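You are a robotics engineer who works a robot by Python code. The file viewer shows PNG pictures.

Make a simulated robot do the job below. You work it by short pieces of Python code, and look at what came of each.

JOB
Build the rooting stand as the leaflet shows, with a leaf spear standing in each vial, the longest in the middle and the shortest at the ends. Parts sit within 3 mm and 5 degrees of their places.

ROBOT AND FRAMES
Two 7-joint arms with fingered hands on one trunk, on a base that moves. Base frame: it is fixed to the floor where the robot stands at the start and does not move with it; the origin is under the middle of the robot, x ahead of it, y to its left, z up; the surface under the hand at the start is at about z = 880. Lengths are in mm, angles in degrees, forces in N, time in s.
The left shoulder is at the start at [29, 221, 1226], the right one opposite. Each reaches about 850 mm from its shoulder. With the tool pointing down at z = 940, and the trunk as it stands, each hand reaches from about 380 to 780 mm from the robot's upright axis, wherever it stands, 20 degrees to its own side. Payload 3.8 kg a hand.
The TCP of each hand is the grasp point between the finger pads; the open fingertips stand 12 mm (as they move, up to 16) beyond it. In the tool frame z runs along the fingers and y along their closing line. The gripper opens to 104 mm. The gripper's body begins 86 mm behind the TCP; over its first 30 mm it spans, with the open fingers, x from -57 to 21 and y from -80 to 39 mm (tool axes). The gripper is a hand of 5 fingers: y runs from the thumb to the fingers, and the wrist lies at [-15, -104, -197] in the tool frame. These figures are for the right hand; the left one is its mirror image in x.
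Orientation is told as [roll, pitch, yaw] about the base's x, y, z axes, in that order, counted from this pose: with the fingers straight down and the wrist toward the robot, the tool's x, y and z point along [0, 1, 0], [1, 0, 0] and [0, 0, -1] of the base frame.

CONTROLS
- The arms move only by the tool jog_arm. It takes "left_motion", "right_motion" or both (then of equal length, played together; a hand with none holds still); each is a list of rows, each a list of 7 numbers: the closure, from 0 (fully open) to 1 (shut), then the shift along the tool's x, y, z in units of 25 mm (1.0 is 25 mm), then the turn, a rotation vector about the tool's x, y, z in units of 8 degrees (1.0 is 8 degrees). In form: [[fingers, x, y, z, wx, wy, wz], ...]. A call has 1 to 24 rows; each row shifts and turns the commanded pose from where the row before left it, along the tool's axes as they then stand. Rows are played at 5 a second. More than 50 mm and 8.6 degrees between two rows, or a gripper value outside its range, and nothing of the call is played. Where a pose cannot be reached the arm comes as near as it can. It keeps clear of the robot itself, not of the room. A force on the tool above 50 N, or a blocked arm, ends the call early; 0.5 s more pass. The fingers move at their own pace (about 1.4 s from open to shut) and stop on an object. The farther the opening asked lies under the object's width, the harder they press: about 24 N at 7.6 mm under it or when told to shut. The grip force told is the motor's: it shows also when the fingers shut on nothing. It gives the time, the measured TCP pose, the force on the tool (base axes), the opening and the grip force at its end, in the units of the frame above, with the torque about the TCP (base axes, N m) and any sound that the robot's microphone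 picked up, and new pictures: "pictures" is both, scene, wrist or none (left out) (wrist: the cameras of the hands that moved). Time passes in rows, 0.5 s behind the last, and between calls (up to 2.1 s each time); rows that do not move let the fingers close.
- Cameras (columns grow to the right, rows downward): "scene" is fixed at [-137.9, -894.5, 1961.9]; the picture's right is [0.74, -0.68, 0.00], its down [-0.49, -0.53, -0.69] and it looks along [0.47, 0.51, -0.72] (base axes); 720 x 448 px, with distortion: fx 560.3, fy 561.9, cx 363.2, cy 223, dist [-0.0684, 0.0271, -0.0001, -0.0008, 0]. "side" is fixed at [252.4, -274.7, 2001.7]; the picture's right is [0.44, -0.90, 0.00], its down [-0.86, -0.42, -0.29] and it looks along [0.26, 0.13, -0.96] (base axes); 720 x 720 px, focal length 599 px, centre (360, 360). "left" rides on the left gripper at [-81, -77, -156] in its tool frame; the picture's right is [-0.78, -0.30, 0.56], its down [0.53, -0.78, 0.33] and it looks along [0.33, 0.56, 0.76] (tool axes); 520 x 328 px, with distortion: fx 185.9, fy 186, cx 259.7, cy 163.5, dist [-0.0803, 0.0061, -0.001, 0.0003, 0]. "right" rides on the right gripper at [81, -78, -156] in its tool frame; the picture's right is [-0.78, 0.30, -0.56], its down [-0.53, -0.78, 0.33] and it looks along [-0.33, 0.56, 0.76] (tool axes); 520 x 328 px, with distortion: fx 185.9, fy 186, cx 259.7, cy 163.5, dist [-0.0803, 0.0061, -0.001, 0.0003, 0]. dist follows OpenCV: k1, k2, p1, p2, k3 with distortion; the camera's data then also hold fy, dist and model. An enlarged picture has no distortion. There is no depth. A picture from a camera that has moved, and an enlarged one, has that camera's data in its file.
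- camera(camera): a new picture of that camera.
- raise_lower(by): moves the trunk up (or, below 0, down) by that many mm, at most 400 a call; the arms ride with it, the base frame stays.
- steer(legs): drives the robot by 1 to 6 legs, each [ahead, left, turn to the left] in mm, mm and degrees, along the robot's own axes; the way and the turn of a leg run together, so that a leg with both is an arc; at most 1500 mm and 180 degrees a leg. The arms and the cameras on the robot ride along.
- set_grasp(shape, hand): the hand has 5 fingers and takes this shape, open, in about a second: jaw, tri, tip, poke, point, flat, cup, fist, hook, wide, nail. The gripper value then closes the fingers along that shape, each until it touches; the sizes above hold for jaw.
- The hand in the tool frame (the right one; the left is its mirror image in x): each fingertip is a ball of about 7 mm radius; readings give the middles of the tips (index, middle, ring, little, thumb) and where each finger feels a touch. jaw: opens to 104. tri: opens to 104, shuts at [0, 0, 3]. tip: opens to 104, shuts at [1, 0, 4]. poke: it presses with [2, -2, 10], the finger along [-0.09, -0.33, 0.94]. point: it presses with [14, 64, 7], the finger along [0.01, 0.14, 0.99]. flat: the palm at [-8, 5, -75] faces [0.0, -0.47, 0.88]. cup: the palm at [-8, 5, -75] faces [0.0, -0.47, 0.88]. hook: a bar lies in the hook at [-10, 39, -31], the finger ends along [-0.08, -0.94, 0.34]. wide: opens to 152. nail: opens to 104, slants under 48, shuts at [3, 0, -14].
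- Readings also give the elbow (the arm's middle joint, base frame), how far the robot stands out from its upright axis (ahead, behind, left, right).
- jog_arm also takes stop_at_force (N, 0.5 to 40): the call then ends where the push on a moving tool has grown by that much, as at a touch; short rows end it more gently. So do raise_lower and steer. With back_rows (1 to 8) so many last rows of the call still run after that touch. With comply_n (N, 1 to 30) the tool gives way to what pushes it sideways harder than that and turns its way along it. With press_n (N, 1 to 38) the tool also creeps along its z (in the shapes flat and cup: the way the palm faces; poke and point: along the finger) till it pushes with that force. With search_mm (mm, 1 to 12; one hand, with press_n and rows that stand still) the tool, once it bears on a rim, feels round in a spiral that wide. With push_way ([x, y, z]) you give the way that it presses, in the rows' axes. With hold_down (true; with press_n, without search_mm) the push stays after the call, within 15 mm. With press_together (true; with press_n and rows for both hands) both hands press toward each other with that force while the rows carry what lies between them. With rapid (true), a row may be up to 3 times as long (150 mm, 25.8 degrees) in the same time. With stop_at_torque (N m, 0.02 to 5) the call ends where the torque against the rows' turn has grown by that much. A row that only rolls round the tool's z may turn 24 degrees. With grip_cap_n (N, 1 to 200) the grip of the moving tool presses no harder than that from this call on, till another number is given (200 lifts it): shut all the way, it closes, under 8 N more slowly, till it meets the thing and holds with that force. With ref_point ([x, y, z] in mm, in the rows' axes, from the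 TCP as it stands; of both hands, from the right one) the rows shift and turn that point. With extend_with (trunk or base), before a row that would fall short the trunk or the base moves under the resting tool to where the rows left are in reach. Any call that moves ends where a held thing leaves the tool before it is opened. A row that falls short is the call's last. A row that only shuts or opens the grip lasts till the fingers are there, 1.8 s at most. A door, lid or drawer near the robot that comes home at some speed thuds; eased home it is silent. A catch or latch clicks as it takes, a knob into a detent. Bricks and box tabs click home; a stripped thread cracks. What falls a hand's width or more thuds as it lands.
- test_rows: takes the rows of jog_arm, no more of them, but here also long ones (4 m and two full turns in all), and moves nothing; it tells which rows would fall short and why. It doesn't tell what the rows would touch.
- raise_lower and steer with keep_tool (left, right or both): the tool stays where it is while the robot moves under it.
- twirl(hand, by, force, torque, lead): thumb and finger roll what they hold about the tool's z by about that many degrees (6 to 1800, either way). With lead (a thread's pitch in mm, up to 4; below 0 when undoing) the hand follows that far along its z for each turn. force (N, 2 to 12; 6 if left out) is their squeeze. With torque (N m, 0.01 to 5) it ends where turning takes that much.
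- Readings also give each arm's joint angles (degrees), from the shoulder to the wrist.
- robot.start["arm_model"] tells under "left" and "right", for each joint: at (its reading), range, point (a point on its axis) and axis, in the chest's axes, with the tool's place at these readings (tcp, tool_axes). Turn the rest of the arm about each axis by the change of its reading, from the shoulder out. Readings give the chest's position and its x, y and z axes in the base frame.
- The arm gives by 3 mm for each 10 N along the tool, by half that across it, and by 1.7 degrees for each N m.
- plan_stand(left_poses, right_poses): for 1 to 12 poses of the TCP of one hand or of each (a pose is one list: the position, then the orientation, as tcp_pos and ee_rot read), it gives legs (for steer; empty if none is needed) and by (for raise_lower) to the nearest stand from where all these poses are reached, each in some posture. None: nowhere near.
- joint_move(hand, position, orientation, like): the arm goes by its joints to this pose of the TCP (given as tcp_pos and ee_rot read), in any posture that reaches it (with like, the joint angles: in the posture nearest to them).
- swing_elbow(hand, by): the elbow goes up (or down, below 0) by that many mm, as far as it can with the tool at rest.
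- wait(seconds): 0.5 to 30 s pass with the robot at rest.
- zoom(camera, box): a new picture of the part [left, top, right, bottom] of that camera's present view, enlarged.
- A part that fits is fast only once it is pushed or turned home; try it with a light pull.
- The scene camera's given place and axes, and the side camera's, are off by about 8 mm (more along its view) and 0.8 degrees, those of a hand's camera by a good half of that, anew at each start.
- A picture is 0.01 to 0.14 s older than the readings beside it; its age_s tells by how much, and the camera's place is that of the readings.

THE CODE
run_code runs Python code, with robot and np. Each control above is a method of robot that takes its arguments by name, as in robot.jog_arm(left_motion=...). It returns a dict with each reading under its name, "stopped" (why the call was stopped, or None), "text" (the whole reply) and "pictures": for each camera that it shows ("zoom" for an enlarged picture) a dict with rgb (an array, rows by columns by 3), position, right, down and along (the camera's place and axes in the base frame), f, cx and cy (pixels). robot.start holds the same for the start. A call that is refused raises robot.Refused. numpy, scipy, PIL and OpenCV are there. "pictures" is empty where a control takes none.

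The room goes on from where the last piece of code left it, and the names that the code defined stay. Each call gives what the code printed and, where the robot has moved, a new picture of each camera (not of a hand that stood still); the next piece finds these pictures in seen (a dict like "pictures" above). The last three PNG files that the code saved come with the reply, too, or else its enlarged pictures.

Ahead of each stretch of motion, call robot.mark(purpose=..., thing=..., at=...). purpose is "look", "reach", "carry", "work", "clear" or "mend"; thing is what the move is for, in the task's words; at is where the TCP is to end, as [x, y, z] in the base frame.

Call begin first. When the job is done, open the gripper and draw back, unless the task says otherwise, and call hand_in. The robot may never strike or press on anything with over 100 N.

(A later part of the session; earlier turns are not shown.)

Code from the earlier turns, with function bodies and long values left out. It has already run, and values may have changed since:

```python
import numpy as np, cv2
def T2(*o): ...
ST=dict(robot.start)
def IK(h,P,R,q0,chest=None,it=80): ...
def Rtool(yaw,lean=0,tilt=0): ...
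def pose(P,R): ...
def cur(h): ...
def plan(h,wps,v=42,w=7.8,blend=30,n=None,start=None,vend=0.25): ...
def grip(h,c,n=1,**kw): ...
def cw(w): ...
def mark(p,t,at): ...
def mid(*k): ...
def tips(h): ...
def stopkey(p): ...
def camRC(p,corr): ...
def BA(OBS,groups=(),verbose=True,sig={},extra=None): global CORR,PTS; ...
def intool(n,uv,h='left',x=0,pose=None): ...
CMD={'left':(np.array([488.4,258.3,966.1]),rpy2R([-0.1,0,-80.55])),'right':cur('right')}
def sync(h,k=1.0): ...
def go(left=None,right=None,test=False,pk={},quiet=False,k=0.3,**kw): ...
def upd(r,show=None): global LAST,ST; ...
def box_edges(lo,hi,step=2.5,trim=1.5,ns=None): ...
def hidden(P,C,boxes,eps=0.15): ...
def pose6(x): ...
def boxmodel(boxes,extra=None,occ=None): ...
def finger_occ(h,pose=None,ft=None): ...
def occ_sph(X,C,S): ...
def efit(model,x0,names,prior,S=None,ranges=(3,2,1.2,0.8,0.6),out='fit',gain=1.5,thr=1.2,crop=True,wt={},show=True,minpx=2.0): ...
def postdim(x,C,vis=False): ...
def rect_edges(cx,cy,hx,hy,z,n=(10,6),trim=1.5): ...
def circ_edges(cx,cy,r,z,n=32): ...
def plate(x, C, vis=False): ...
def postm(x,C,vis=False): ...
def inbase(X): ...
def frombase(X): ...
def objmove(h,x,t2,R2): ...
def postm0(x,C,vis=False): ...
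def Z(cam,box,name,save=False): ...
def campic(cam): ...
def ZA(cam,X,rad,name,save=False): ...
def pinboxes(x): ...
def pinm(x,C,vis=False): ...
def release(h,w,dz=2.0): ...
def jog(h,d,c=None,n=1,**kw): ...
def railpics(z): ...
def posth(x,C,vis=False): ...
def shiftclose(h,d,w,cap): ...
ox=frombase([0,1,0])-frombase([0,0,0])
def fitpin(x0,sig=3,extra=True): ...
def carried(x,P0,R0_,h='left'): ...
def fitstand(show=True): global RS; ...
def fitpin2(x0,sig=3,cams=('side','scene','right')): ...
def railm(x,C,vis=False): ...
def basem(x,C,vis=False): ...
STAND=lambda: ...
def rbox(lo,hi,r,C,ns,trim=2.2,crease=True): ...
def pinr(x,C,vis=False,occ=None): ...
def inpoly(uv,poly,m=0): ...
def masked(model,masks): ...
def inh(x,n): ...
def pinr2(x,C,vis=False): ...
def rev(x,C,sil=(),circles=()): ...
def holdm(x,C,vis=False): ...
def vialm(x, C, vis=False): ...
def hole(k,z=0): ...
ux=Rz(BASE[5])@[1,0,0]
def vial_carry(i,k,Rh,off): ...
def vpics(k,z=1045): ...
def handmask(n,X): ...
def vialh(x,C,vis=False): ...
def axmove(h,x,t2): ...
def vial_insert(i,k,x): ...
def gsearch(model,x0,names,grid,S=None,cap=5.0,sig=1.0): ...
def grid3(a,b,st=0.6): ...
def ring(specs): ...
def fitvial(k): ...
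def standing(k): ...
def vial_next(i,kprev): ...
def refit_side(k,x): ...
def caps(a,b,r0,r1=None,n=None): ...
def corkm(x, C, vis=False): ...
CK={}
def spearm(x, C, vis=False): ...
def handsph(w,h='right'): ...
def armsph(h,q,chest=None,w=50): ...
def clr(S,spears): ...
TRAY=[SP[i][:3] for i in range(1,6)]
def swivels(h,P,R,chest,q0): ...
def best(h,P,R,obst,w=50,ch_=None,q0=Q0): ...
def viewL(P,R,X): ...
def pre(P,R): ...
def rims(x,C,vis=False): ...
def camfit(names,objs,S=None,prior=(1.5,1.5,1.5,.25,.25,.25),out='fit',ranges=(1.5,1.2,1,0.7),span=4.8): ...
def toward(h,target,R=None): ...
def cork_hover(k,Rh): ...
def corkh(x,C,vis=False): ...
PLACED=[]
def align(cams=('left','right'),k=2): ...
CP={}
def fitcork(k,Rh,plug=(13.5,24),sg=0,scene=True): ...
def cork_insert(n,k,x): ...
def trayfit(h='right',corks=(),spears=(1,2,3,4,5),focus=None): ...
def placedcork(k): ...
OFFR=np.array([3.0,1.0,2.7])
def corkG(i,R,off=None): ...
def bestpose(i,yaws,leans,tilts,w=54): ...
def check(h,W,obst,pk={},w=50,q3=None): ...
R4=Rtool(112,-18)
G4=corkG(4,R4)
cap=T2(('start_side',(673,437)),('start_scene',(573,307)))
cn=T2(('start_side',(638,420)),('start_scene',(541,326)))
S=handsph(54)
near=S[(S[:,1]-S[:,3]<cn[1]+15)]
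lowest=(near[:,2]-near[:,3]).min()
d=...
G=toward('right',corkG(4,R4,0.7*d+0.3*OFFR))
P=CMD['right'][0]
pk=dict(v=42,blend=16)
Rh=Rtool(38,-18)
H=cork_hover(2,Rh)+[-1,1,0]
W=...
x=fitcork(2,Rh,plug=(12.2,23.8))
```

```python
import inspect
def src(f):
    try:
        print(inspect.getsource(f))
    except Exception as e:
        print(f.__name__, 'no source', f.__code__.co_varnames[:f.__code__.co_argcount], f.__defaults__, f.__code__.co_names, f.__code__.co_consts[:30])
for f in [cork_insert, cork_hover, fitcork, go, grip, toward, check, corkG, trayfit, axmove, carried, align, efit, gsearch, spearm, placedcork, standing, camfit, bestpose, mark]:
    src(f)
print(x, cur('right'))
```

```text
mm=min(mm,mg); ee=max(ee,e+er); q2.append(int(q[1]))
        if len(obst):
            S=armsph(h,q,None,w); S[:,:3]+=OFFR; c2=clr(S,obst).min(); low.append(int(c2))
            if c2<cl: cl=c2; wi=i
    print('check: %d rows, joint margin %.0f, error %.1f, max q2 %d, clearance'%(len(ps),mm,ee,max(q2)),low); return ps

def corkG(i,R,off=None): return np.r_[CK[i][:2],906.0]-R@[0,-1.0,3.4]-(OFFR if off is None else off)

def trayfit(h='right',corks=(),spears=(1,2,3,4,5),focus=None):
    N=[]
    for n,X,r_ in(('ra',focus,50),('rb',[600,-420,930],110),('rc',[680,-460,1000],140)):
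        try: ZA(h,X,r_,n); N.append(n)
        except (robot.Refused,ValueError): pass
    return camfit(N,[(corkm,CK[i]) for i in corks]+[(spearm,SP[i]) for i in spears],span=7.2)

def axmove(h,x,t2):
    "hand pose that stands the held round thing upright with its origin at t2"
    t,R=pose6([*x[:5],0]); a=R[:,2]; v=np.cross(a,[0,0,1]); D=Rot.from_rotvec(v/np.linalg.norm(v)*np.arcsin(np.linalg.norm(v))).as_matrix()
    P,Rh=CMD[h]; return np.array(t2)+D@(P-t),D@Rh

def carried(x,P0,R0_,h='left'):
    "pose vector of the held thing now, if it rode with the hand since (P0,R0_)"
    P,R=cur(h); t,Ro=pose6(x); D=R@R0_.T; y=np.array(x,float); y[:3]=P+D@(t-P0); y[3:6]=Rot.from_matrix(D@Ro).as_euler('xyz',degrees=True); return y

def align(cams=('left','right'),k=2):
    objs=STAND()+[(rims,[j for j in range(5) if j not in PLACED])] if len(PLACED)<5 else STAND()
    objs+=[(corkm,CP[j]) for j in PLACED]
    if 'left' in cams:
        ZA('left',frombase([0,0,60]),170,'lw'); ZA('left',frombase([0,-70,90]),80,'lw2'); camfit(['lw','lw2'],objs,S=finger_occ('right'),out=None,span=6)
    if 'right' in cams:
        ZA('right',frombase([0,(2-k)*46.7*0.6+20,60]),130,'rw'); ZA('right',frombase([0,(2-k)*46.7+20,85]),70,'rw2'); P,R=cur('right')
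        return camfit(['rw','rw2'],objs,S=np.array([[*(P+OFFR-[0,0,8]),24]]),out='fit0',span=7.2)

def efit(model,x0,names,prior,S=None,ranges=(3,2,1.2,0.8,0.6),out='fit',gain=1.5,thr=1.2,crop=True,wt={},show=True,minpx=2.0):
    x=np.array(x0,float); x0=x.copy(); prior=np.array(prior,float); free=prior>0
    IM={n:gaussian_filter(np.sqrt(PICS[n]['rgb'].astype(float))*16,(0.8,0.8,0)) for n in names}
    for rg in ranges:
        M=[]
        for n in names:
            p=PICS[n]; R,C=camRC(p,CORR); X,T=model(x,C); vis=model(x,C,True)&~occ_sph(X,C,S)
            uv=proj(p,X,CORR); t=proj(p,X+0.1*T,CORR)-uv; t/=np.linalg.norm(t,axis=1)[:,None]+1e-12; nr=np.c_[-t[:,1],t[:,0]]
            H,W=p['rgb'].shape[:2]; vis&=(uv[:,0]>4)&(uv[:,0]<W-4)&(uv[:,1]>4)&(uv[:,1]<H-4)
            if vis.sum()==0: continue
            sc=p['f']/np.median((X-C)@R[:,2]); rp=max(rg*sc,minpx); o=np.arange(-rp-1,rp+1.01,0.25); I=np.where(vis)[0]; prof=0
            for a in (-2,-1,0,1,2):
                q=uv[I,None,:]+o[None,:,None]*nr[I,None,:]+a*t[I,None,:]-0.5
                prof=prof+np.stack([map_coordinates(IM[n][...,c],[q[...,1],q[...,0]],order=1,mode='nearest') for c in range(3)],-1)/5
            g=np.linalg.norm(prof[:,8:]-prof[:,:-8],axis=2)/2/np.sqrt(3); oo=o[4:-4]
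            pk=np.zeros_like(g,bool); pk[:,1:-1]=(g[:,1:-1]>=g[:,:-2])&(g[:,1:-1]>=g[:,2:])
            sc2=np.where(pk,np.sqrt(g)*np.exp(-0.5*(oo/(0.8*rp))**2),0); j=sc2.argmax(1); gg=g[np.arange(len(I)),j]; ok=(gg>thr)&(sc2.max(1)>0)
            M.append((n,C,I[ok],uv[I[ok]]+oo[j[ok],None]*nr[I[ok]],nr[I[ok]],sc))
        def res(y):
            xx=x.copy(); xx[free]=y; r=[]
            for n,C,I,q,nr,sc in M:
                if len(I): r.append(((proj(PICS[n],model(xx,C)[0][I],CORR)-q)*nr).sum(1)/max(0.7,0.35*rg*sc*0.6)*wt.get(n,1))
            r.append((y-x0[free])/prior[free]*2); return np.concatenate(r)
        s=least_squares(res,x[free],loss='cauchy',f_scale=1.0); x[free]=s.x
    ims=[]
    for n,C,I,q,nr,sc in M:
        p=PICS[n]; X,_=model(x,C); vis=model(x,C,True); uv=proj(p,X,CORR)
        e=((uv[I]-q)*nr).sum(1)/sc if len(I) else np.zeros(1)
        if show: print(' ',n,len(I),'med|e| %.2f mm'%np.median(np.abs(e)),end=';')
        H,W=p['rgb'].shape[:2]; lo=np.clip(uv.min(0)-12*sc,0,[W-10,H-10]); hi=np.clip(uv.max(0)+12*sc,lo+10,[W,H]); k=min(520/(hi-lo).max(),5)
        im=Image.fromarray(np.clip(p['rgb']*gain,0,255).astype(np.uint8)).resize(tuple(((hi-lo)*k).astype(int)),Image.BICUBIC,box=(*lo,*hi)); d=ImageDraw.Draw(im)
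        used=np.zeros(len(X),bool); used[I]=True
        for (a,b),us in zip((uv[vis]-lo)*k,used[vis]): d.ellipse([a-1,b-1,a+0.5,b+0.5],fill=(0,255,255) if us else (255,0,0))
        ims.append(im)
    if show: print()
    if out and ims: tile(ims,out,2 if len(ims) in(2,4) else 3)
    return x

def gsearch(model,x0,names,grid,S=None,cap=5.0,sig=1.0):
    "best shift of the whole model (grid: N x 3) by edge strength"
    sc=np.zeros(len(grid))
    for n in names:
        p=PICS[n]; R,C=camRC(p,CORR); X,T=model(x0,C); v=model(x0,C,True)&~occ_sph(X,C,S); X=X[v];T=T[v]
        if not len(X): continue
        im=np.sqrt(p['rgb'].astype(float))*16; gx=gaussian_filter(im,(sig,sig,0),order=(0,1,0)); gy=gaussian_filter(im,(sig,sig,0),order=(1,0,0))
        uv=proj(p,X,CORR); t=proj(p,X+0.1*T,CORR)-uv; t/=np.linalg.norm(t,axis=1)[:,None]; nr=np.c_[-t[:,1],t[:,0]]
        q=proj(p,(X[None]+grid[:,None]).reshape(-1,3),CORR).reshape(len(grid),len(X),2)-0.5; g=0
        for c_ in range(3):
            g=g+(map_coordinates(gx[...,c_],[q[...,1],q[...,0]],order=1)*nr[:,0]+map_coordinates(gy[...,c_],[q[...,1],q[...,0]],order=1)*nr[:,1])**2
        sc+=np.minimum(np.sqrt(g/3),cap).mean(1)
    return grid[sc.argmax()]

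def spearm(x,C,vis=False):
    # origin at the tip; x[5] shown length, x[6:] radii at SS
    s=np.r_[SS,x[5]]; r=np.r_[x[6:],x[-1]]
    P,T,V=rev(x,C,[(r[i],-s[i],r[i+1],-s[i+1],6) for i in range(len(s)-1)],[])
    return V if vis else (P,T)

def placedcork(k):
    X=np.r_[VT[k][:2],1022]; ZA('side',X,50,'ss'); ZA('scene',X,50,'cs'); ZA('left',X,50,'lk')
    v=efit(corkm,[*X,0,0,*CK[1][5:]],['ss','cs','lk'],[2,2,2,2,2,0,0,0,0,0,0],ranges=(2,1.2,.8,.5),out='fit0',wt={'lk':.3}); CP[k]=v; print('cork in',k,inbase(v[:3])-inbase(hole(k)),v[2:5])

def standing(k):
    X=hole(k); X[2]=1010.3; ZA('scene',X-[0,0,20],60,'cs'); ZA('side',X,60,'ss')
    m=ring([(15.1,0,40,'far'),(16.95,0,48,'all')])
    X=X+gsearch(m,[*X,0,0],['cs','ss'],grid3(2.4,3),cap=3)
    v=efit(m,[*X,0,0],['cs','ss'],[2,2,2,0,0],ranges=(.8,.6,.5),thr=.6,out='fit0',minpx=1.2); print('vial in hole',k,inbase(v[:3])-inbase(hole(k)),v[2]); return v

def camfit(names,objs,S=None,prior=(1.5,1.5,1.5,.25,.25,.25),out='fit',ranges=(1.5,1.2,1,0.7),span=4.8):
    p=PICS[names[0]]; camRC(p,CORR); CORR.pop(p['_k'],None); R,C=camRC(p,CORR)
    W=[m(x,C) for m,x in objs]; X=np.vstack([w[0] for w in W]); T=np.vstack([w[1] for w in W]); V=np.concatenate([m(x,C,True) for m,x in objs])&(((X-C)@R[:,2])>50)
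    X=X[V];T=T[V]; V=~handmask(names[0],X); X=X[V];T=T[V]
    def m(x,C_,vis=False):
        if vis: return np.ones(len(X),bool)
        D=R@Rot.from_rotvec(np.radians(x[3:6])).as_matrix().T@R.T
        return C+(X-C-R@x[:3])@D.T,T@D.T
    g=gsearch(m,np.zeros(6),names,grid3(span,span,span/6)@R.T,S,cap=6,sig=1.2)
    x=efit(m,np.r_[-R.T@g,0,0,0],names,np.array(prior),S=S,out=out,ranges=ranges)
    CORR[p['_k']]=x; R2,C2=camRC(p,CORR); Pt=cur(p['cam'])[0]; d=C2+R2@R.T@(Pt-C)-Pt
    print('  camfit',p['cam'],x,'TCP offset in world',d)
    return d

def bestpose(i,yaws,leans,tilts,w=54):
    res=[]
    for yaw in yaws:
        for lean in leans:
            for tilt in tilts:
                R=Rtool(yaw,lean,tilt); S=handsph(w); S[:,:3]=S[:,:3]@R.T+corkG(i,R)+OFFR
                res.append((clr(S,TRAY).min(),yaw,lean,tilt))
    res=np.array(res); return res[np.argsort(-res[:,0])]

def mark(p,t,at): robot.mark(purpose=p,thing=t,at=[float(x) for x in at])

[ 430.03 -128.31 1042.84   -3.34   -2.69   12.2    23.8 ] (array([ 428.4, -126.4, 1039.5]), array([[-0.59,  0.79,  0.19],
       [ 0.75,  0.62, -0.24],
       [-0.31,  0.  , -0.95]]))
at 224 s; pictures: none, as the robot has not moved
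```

```python
v=cork_insert(3,2,x)
```

```text
right P [429.6, -129.4, 1017.5] rot [-13.8, -0.2, 38.0] F [0.4, 0.3, 3.9] T [-0.03, 0.02, -0.02] w 29.8 g 11.9 q [83, 18, -85, 124, 43, -99, 68]
  touch [[6.5, 16.1, 4.1], [-6.5, 17.7, 3.7], None, None, [1.8, -19.1, 2.8]]
  meas-cmd [-0.51  0.63  2.42]
expected seated z 1018.7943095055989
  lw 800 med|e| 0.32 mm;  lw2 409 med|e| 0.26 mm;
  camfit left [ 1.    3.53  1.88  0.16  0.07 -0.34] TCP offset in world [ 0.99  0.93 -3.6 ]
  lk 73 med|e| 0.08 mm;  ck 77 med|e| 0.10 mm;
cork now [ 432.18 -130.85 1021.54   -0.04    0.4 ] top over the rim 11.444716389815198
at 227 s; pictures: scene, right, side, fit.png
```

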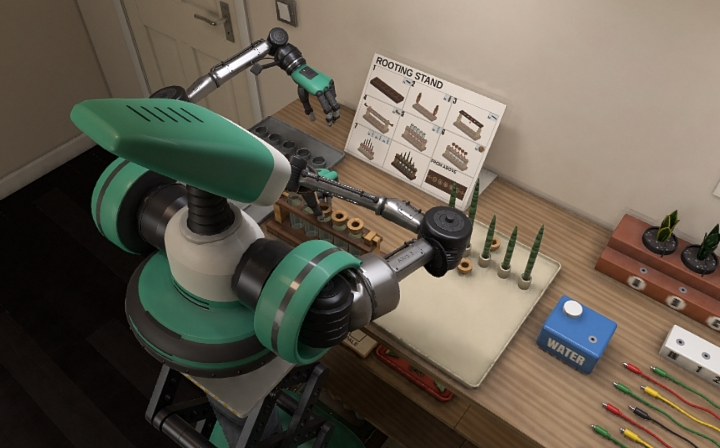

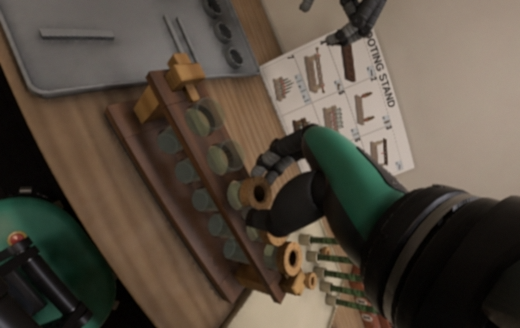

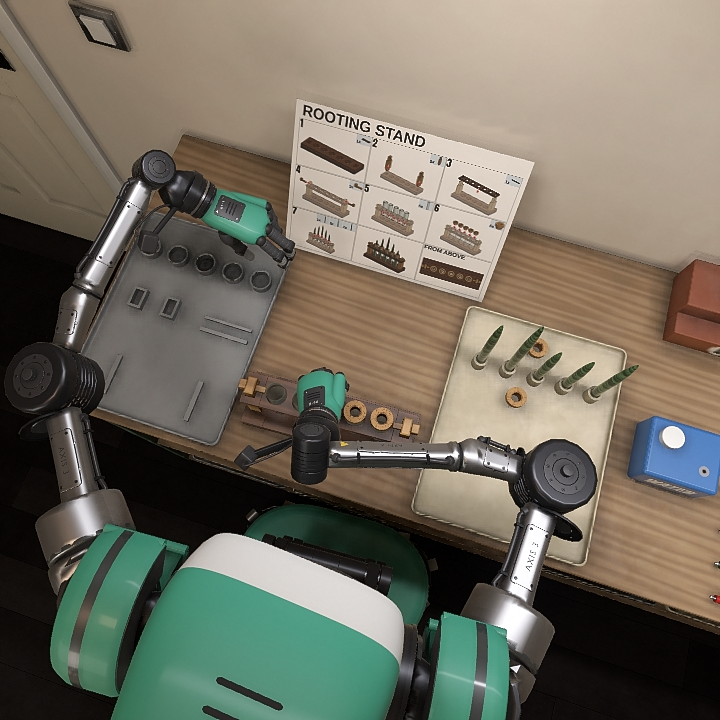

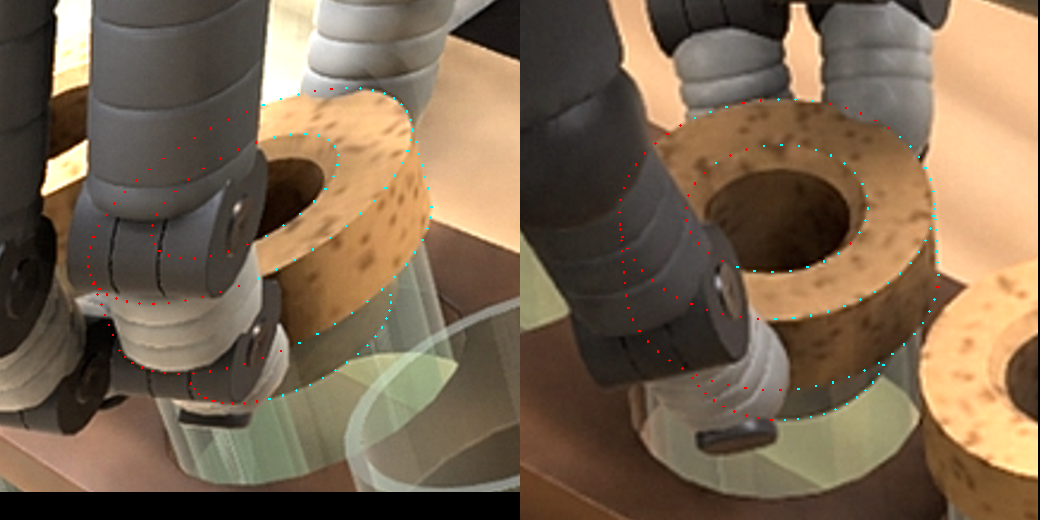

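```python
PLACED.append(2); CP[2]=np.r_[v[:3],0,0,CK[1][5:]]
print(TRAY, CK[2],CK[3])
print(bestpose(2,[90,100,105,110,115,120],[-10,-15,-20,-22,-25],[0,-5,-10])[:12])
P,R=CMD['right']
Rg=Rtool(112,-22); G=corkG(2,Rg); c=cw(54)
W=[(P+[0,0,48],R,c),([505,-260,1065],Rtool(60,-8),c),(G-ux*30+[0,0,75],Rtool(105,-20),c),(G-ux*14+[0,0,48],Rg,c),(G+[0,0,26],Rg,c)]
pk=dict(v=30,w=7,blend=25)
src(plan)
ps=check('right',W,TRAY,pk,54)
check('right',W+[(G,Rg,c)],TRAY,pk,54);
```

```text
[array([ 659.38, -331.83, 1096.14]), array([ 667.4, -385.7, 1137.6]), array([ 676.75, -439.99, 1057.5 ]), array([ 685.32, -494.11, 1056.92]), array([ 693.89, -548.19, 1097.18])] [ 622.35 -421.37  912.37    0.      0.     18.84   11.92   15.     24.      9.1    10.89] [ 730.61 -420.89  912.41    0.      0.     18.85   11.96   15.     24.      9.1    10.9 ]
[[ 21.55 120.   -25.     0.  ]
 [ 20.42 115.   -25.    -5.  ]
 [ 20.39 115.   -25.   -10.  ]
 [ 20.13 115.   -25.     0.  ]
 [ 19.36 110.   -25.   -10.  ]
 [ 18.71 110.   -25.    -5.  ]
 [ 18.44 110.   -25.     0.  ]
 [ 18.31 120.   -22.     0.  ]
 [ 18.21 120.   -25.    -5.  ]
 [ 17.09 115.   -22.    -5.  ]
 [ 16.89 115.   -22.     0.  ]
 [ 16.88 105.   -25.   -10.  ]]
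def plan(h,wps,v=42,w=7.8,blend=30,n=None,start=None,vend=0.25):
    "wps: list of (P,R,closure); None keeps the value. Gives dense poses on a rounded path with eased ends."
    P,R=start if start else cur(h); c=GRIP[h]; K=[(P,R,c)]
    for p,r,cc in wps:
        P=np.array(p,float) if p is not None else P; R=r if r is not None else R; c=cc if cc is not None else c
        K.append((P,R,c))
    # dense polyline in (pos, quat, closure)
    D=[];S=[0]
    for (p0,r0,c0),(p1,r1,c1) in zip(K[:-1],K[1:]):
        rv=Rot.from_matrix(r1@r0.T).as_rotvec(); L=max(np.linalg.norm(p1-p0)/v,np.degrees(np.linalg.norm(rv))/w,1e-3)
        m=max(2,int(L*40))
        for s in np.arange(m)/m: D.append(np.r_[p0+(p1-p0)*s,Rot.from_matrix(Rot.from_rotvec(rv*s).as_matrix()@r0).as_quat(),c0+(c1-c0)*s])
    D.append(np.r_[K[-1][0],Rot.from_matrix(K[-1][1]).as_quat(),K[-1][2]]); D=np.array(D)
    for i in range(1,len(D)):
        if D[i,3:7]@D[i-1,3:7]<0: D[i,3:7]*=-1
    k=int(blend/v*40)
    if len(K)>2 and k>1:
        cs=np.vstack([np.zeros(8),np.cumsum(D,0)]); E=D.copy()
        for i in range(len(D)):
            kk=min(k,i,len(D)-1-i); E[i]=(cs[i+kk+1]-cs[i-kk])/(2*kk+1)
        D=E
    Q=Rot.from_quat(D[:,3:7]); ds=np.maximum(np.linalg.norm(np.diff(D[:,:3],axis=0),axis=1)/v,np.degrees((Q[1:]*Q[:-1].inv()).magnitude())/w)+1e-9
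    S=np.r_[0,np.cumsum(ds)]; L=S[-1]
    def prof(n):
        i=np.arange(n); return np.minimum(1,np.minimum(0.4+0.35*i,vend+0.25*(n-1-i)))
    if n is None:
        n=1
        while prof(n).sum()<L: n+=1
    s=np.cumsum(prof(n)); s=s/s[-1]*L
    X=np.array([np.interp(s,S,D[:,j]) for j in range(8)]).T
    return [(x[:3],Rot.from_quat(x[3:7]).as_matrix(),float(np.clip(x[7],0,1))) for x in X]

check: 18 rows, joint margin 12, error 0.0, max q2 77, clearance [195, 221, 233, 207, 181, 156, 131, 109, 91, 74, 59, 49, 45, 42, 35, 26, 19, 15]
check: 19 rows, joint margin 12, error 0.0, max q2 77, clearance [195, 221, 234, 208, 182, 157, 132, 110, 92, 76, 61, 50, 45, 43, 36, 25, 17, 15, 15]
at 227 s; pictures: none, as the robot has not moved
```

```python
Rg=Rtool(114,-24); G=corkG(2,Rg)
mark('clear','cork 3',P+[0,0,48]); grip('right',cw(54))
P,R=CMD['right']
W=[(P+[0,0,48],R,c),([505,-260,1065],Rtool(60,-8),c),(G-ux*30+[0,0,75],Rtool(106,-21),c),(G-ux*14+[0,0,48],Rg,c),(G+[0,0,26],Rg,c)]
check('right',W,TRAY,pk,54)
mark('reach','cork 4',G)
r=go(right=W,pk=pk,k=0.2)
d=trayfit(corks=(2,3),focus=CK[2][:3]); placedcork(2)
```

```text
right P [430.1, -128.9, 1017.4] rot [-13.8, -0.2, 38.0] F [0.09, -0.02, 0.46] T [0.0, -0.02, -0.01] w 53.5 g 0.0 q [83, 18, -84, 124, 43, -99, 68]
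check: 18 rows, joint margin 12, error 0.0, max q2 77, clearance [194, 221, 233, 207, 181, 155, 130, 108, 90, 74, 59, 50, 47, 43, 38, 29, 22, 18]
right P [617.1, -423.1, 933.0] rot [-23.9, -0.1, 113.8] F [0.2, -0.4, -0.3] T [0.0, -0.01, -0.01] w 53.5 g 0.1 q [60, 71, -67, 96, 117, -58, -100]
  meas-cmd [-0.58 -1.08  0.59]
  ra 99 med|e| 0.09 mm;  rb 220 med|e| 0.18 mm;  rc 310 med|e| 0.22 mm;
  camfit right [ 4.92  0.8   2.8   0.06 -0.04  0.17] TCP offset in world [3.   4.07 2.24]
  ss 125 med|e| 0.05 mm;  cs 125 med|e| 0.08 mm;  lk 81 med|e| 0.39 mm;
cork in 2 [  0.53  -1.17 113.74] [1022.3     0.29   -0.03]
at 233 s; pictures: scene, right, side, fit.png, fit0.png
```

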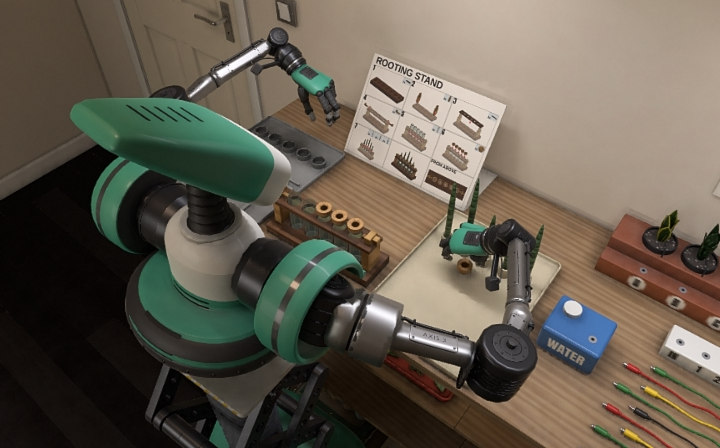

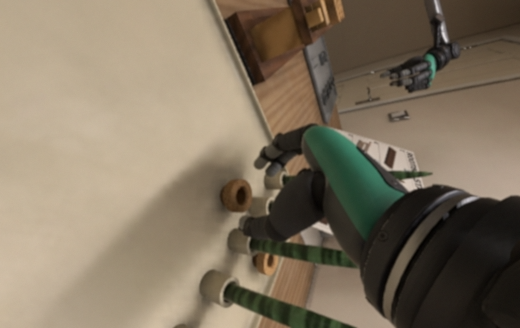

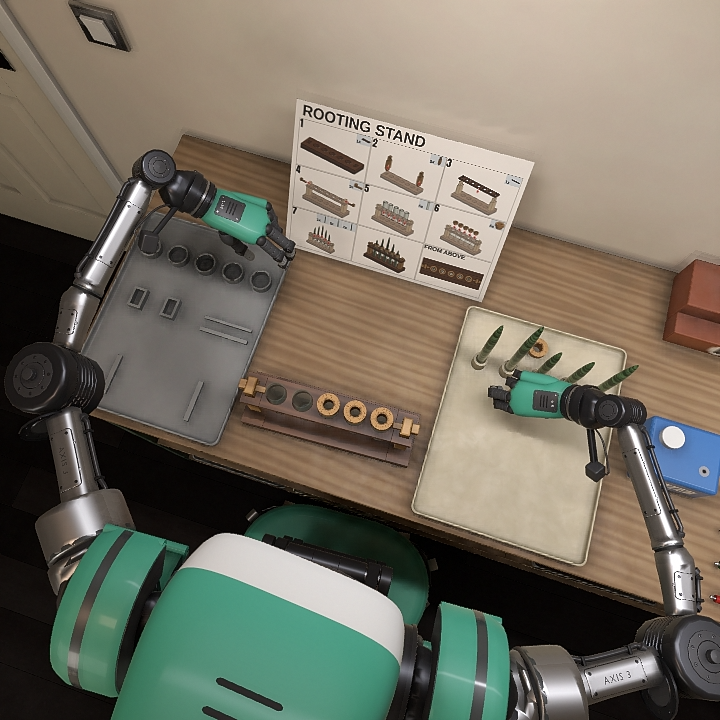

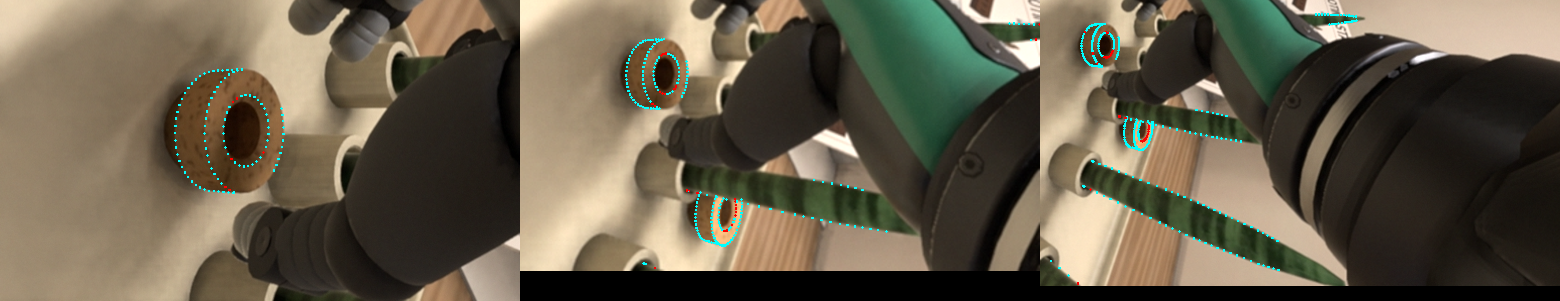

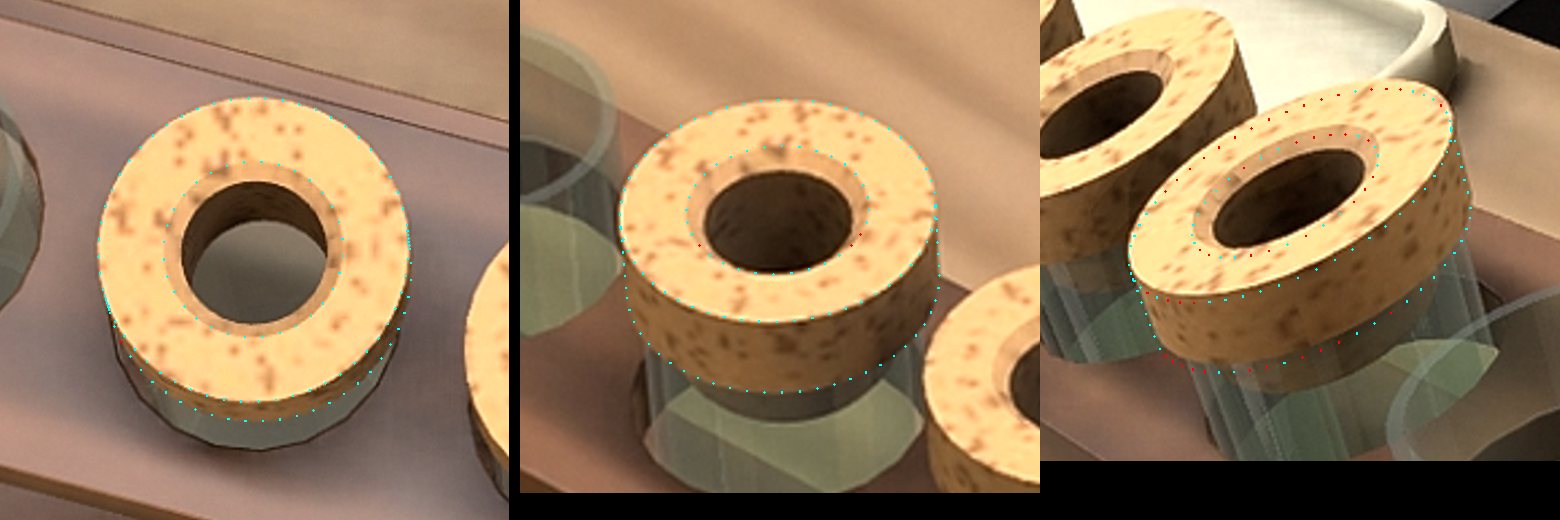

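```python
G=toward('right',corkG(2,Rg,0.7*d+0.3*OFFR)); print(G, CMD['right'][0])
mark('reach','cork 4',G)
r=go(right=[(G,Rg,c)],pk=dict(v=9,w=3),k=0.0)
grip('right',1.0,grip_cap_n=12)
ZA('right',CK[2][:3],55,'g4',True)
# placement options
for yaw in (30,38,45,52,60):
    Rh=Rtool(yaw,-24); H=cork_hover(1,Rh); q,e,er,mg,el=IK('right',H,Rh,np.array([83,18,-85,124,43,-99,68.]),it=60); print(yaw,q.round(),e,er,mg)
```

```text
[ 618.15 -423.3   906.25] [ 617.56 -422.24  932.52]
right P [617.2, -423.0, 907.2] rot [-23.9, 0.0, 113.8] F [0.0, 0.8, -0.3] T [0.0, 0.01, 0.06] w 53.5 g 0.1 q [58, 70, -67, 94, 117, -56, -103]
  meas-cmd [-0.95  0.3   0.95]
right P [617.4, -423.0, 907.2] rot [-23.9, 0.0, 113.7] F [0.03, -0.17, 0.22] T [0.01, -0.01, 0.02] w 29.6 g 12.6 q [58, 70, -67, 94, 117, -56, -103]
  touch [[8.3, 15.8, 4.1], [-6.8, 17.0, 2.8], None, None, [1.1, -20.1, 2.4]]
30 [ 117.   -4. -105.  107.   71.  -90.   86.] 1.1718571004216928e-13 1.331424169492316e-14 19.242805115972885
38 [ 115.   -0. -104.  111.   66.  -88.   80.] 5.115907697472721e-13 5.052447549087275e-14 22.86285174893496
45 [ 113.    3. -102.  114.   61.  -85.   74.] 7.105427357601002e-14 1.7904664781594544e-14 26.285609898939793
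52 [ 109.    7. -100.  117.   57.  -83.   68.] 2.8563464471519893e-13 3.649104182361317e-14 26.939662054714333
60 [105.  11. -98. 120.  53. -81.  59.] 3.8131724593878115e-13 6.511691994291942e-14 24.230717541747424
at 236 s; pictures: scene, right, side, g4.png
```

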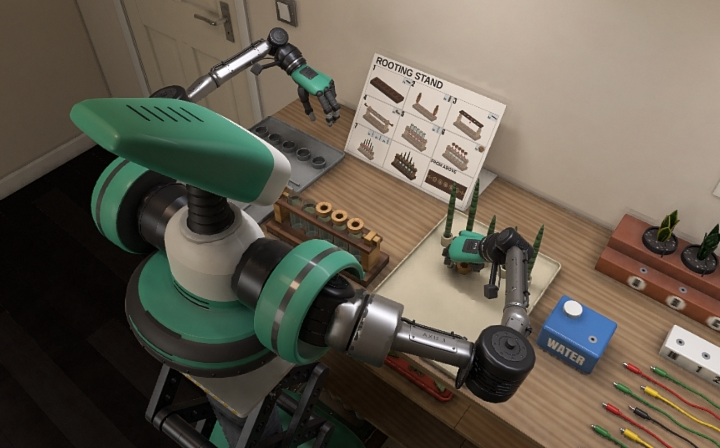

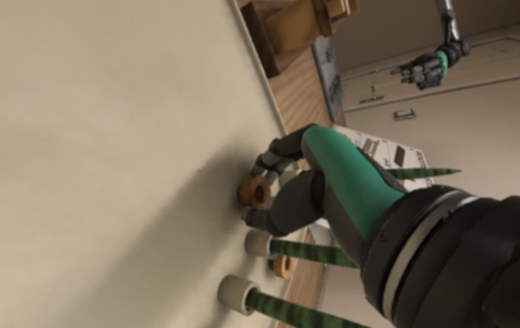

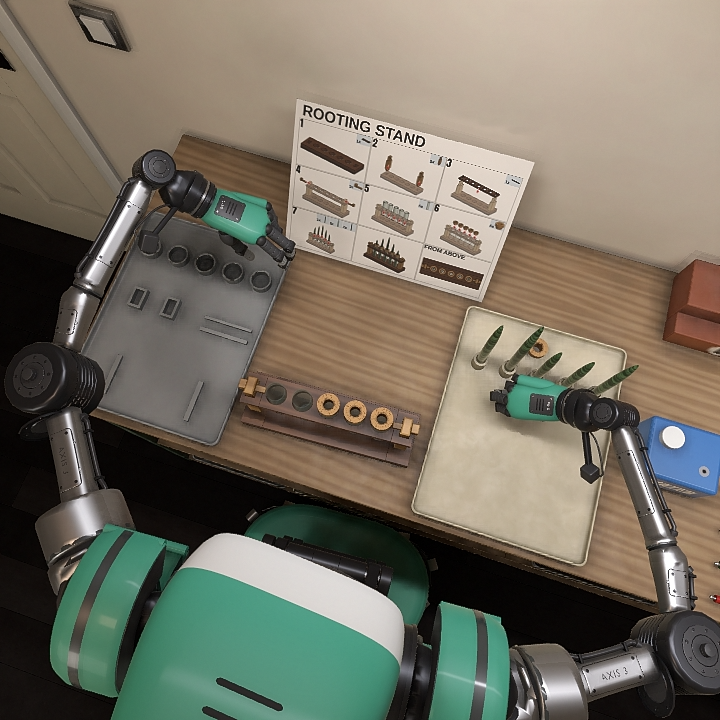

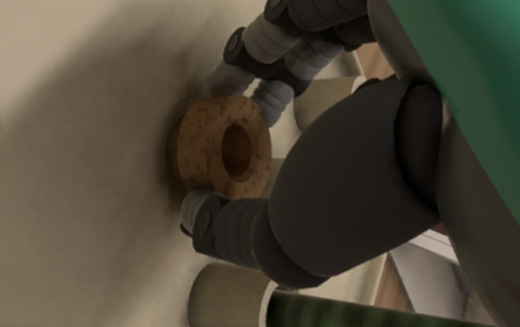

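```python
P,R=CMD['right']; Rh=Rtool(44,-24); H=cork_hover(1,Rh); print(H)
W=[(P+[0,0,26],R,1),(P-ux*14+[0,0,50],R,1),(P-ux*34+[0,0,85],Rtool(106,-24),1),([505,-260,1075],Rtool(70,-24),1),(H+ux*12-ox*40+[0,0,32],Rtool(48,-24),1),(H+[0,0,10],Rh,1),(H,Rh,1)]
pk=dict(v=28,w=6.5,blend=18)
ps=check('right',W,TRAY,pk,36)
print([ (inbase(p[0]).round().tolist()) for p in ps[-9:]])
mark('carry','cork 4',H-[0,0,20])
r=go(right=W,pk=pk,k=0.2)
x=fitcork(1,Rh,plug=(12.2,23.8))
```

```text
[ 420.55  -82.43 1037.86]
check: 21 rows, joint margin 7, error 0.0, max q2 75, clearance [18, 22, 34, 45, 53, 58, 65, 78, 91, 107, 127, 148, 169, 192, 215, 230, 231, 235, 236, 235, 231]
[[38.0, -110.0, 165.0], [32.0, -83.0, 164.0], [26.0, -57.0, 164.0], [20.0, -31.0, 163.0], [14.0, -4.0, 162.0], [8.0, 21.0, 154.0], [2.0, 38.0, 145.0], [-1.0, 48.0, 136.0], [-1.0, 48.0, 129.0]]
right P [420.5, -83.3, 1037.9] rot [-24.2, -0.2, 44.1] F [0.5, 0.0, 0.1] T [-0.02, 0.01, 0.01] w 29.1 g 11.6 q [93, 5, -89, 114, 47, -101, 64]
  touch [[7.8, 16.4, 4.2], [-5.9, 14.9, 3.4], None, None, [1.9, -20.1, 3.1]]
  meas-cmd [-0.05 -0.87  0.04]
  lw 964 med|e| 0.31 mm;  lw2 641 med|e| 0.25 mm;
  camfit left [-1.08  2.01  0.65  0.09 -0.03  0.  ] TCP offset in world [ 1.95  0.81 -0.59]
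  rw 829 med|e| 0.22 mm;  rw2 354 med|e| 0.12 mm;
  camfit right [ 3.47 -1.43  2.03 -0.12 -0.16 -0.02] TCP offset in world [3.35 0.48 1.42]
  lk 24 med|e| 0.09 mm;  rk 113 med|e| 0.07 mm;  ck 78 med|e| 0.09 mm;
cork [ 421.77  -83.69 1043.4    -2.61   -1.9    12.2    23.8 ] plug end - mouth [-0.27 -1.11  9.33] in tool [-0.92 -2.08 -4.07]
at 241 s; pictures: scene, right, side, fit0.png, fit.png
```

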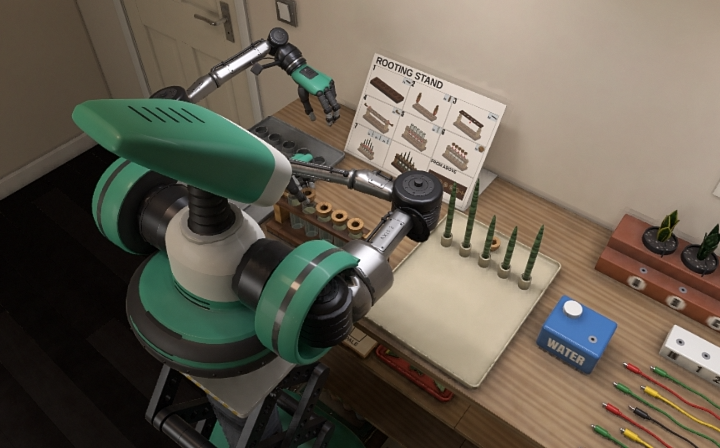

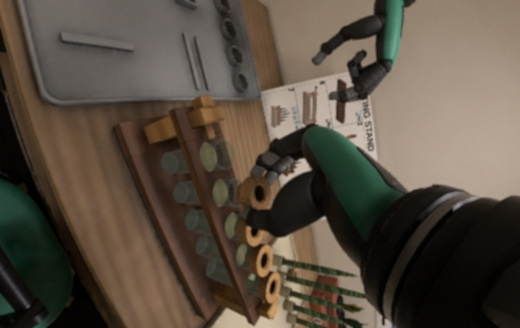

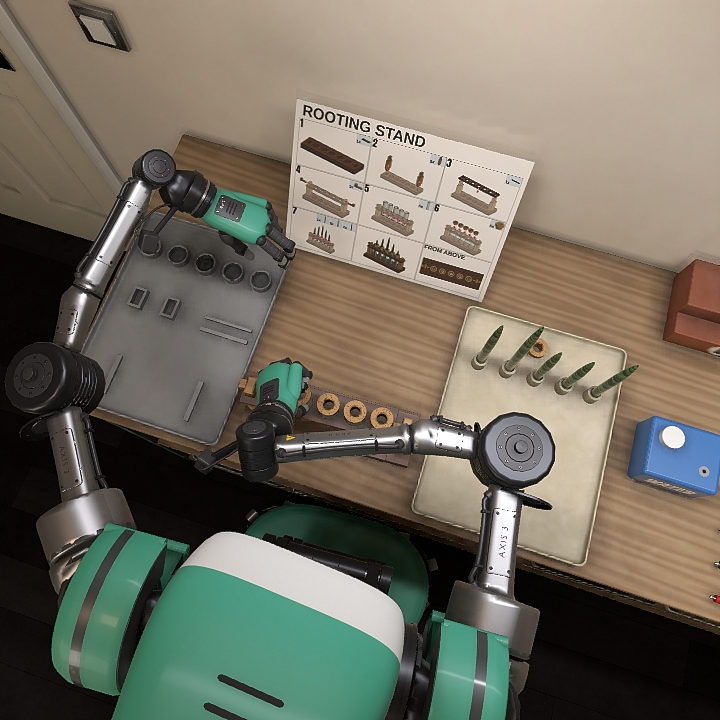

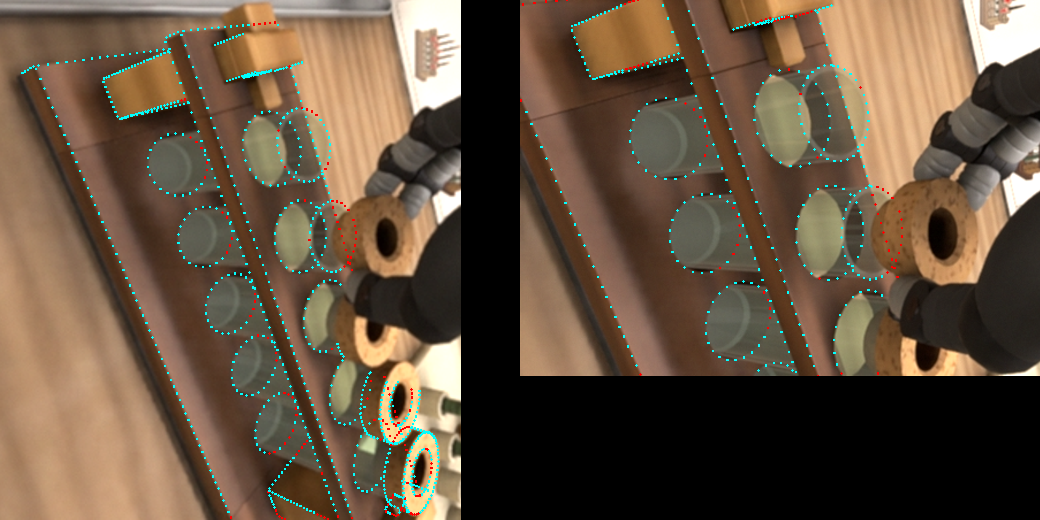

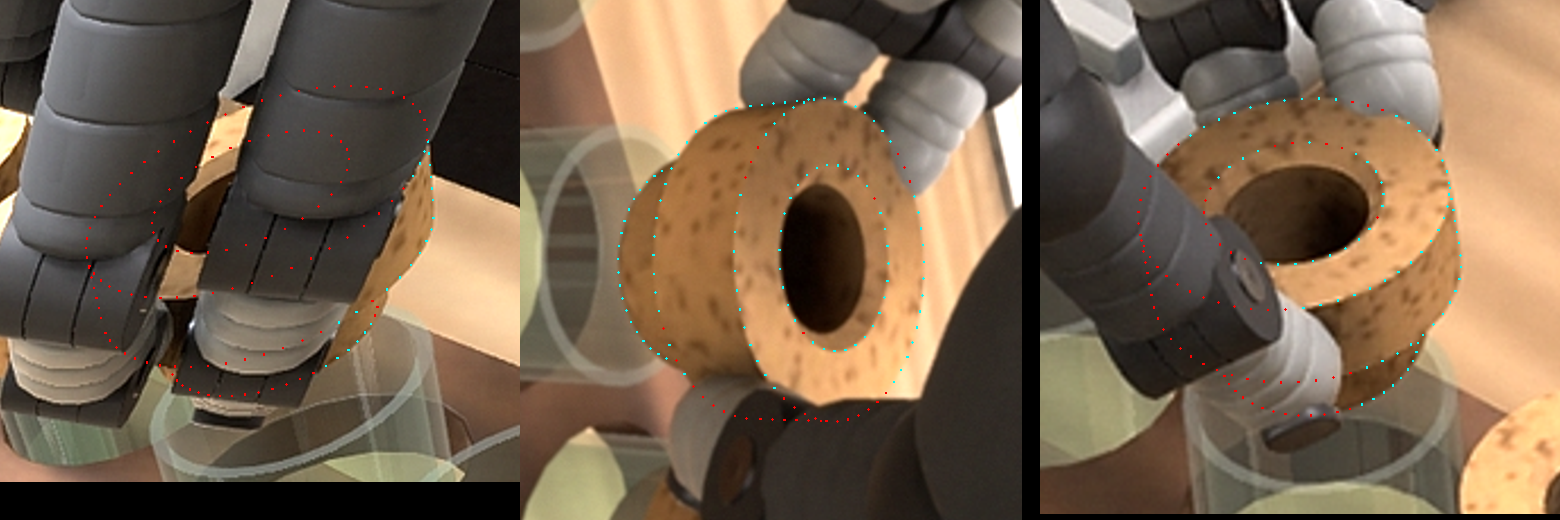

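```python
v=cork_insert(4,1,x)
```

```text
right P [421.2, -81.1, 1017.1] rot [-20.8, -0.6, 43.8] F [1.1, 0.1, 5.1] T [0.02, -0.01, -0.01] w 28.2 g 12.2 q [90, 7, -91, 115, 44, -98, 66]
  touch [[8.3, 16.1, 5.1], [-5.1, 15.7, 3.1], None, None, [0.2, -20.1, 3.1]]
  meas-cmd [-0.22  1.23  2.99]
expected seated z 1016.6492310769491
  lw 961 med|e| 0.56 mm;  lw2 625 med|e| 0.26 mm;
  camfit left [-0.93  2.1   0.58  0.12 -0.03 -0.03] TCP offset in world [ 1.79  0.85 -0.67]
  lk 35 med|e| 0.10 mm;  ck 78 med|e| 0.09 mm;
cork now [ 422.82  -82.27 1021.77   -0.6     0.01] top over the rim 11.67093847157264
at 243 s; pictures: scene, right, side, fit.png
```

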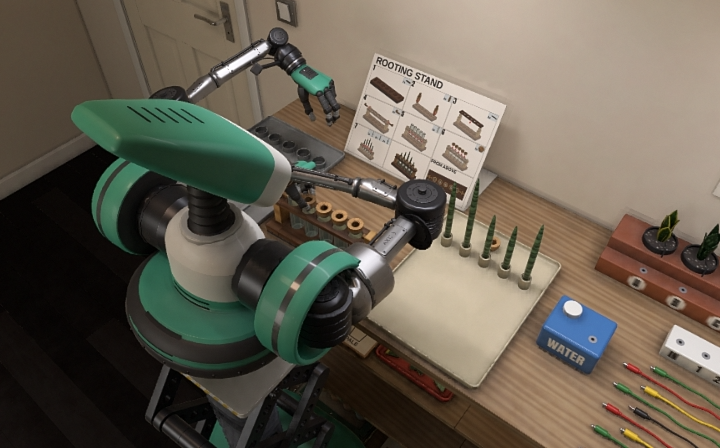

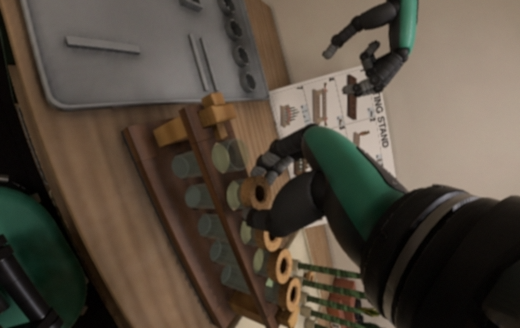

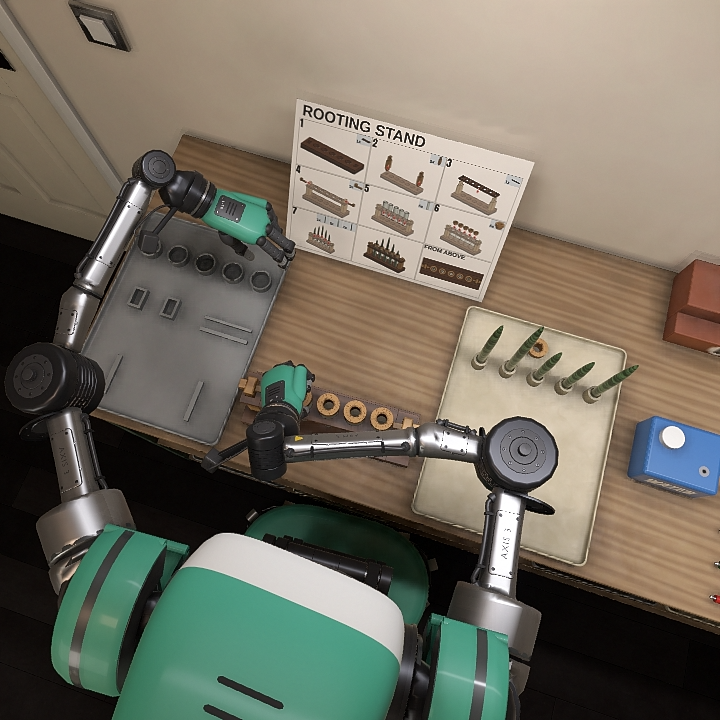

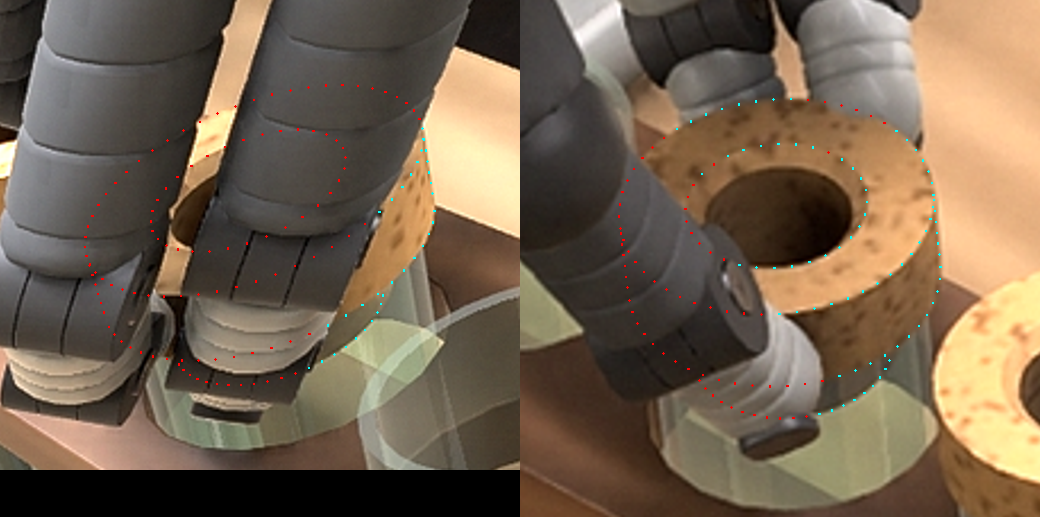

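```python
PLACED.append(1); CP[1]=np.r_[v[:3],0,0,CK[1][5:]]
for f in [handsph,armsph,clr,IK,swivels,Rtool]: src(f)
print(bestpose(3,[70,75,80,85,90,95,100,105],[-15,-10,-5,0,5,10],[0,3,6,9,12,15,20])[:20])
```

```text
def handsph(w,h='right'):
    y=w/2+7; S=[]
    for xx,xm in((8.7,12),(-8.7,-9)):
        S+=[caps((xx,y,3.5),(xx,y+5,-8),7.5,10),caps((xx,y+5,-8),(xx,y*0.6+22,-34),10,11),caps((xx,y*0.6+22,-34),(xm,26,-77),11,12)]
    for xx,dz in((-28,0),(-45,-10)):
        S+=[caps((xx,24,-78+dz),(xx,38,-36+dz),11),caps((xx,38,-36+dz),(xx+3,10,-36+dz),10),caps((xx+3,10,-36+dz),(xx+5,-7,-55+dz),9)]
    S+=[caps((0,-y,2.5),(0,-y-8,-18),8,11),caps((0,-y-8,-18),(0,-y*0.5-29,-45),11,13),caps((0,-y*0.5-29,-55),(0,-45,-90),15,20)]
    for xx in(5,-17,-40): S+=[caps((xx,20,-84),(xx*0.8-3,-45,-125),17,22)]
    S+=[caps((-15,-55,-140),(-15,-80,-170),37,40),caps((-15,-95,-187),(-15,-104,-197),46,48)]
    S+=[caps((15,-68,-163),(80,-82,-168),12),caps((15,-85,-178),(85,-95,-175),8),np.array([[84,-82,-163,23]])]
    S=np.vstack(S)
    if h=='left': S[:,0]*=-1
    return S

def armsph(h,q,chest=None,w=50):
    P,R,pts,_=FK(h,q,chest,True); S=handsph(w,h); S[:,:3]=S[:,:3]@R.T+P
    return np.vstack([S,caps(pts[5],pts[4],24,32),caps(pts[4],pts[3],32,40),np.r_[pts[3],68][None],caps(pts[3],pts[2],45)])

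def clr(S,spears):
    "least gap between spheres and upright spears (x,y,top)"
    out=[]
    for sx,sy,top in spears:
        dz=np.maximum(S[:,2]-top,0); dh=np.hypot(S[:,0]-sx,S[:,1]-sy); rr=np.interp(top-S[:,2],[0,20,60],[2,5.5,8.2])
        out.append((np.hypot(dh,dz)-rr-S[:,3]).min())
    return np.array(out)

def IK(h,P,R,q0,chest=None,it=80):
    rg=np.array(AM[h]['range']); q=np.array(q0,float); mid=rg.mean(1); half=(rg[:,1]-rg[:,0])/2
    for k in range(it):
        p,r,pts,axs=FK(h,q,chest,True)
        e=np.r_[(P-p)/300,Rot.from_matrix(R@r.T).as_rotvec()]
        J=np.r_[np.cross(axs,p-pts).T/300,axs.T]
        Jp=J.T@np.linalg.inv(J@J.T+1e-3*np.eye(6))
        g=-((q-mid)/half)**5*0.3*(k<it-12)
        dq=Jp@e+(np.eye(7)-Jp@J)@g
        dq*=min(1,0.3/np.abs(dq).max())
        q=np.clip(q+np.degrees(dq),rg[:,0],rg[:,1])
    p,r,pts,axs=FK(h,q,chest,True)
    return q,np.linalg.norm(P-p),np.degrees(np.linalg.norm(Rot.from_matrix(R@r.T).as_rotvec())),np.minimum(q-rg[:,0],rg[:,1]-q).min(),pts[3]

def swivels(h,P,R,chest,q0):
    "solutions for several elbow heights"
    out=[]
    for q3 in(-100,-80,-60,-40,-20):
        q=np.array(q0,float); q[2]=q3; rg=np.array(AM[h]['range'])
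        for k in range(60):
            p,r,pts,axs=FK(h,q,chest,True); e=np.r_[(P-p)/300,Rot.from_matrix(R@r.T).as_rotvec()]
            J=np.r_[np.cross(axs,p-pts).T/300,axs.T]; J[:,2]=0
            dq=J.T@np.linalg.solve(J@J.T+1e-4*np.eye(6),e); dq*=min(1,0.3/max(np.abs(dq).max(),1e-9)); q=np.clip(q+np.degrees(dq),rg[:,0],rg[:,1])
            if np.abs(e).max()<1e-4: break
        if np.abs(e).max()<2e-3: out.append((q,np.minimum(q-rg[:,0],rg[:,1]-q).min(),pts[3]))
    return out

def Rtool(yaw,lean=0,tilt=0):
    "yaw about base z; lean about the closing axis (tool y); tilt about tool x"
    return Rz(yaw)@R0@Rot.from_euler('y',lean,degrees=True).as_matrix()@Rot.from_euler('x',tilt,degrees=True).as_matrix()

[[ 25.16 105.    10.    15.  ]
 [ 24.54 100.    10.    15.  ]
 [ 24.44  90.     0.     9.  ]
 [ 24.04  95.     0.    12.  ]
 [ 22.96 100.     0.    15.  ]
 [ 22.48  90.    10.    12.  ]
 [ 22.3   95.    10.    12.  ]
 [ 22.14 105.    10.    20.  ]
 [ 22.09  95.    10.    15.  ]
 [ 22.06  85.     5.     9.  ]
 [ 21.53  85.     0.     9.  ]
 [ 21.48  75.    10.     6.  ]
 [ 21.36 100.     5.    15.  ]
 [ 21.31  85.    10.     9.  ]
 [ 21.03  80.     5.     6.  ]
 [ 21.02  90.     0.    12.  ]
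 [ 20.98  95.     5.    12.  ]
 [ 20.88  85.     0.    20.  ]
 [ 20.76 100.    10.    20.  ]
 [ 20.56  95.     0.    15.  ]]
at 243 s; pictures: none, as the robot has not moved
```

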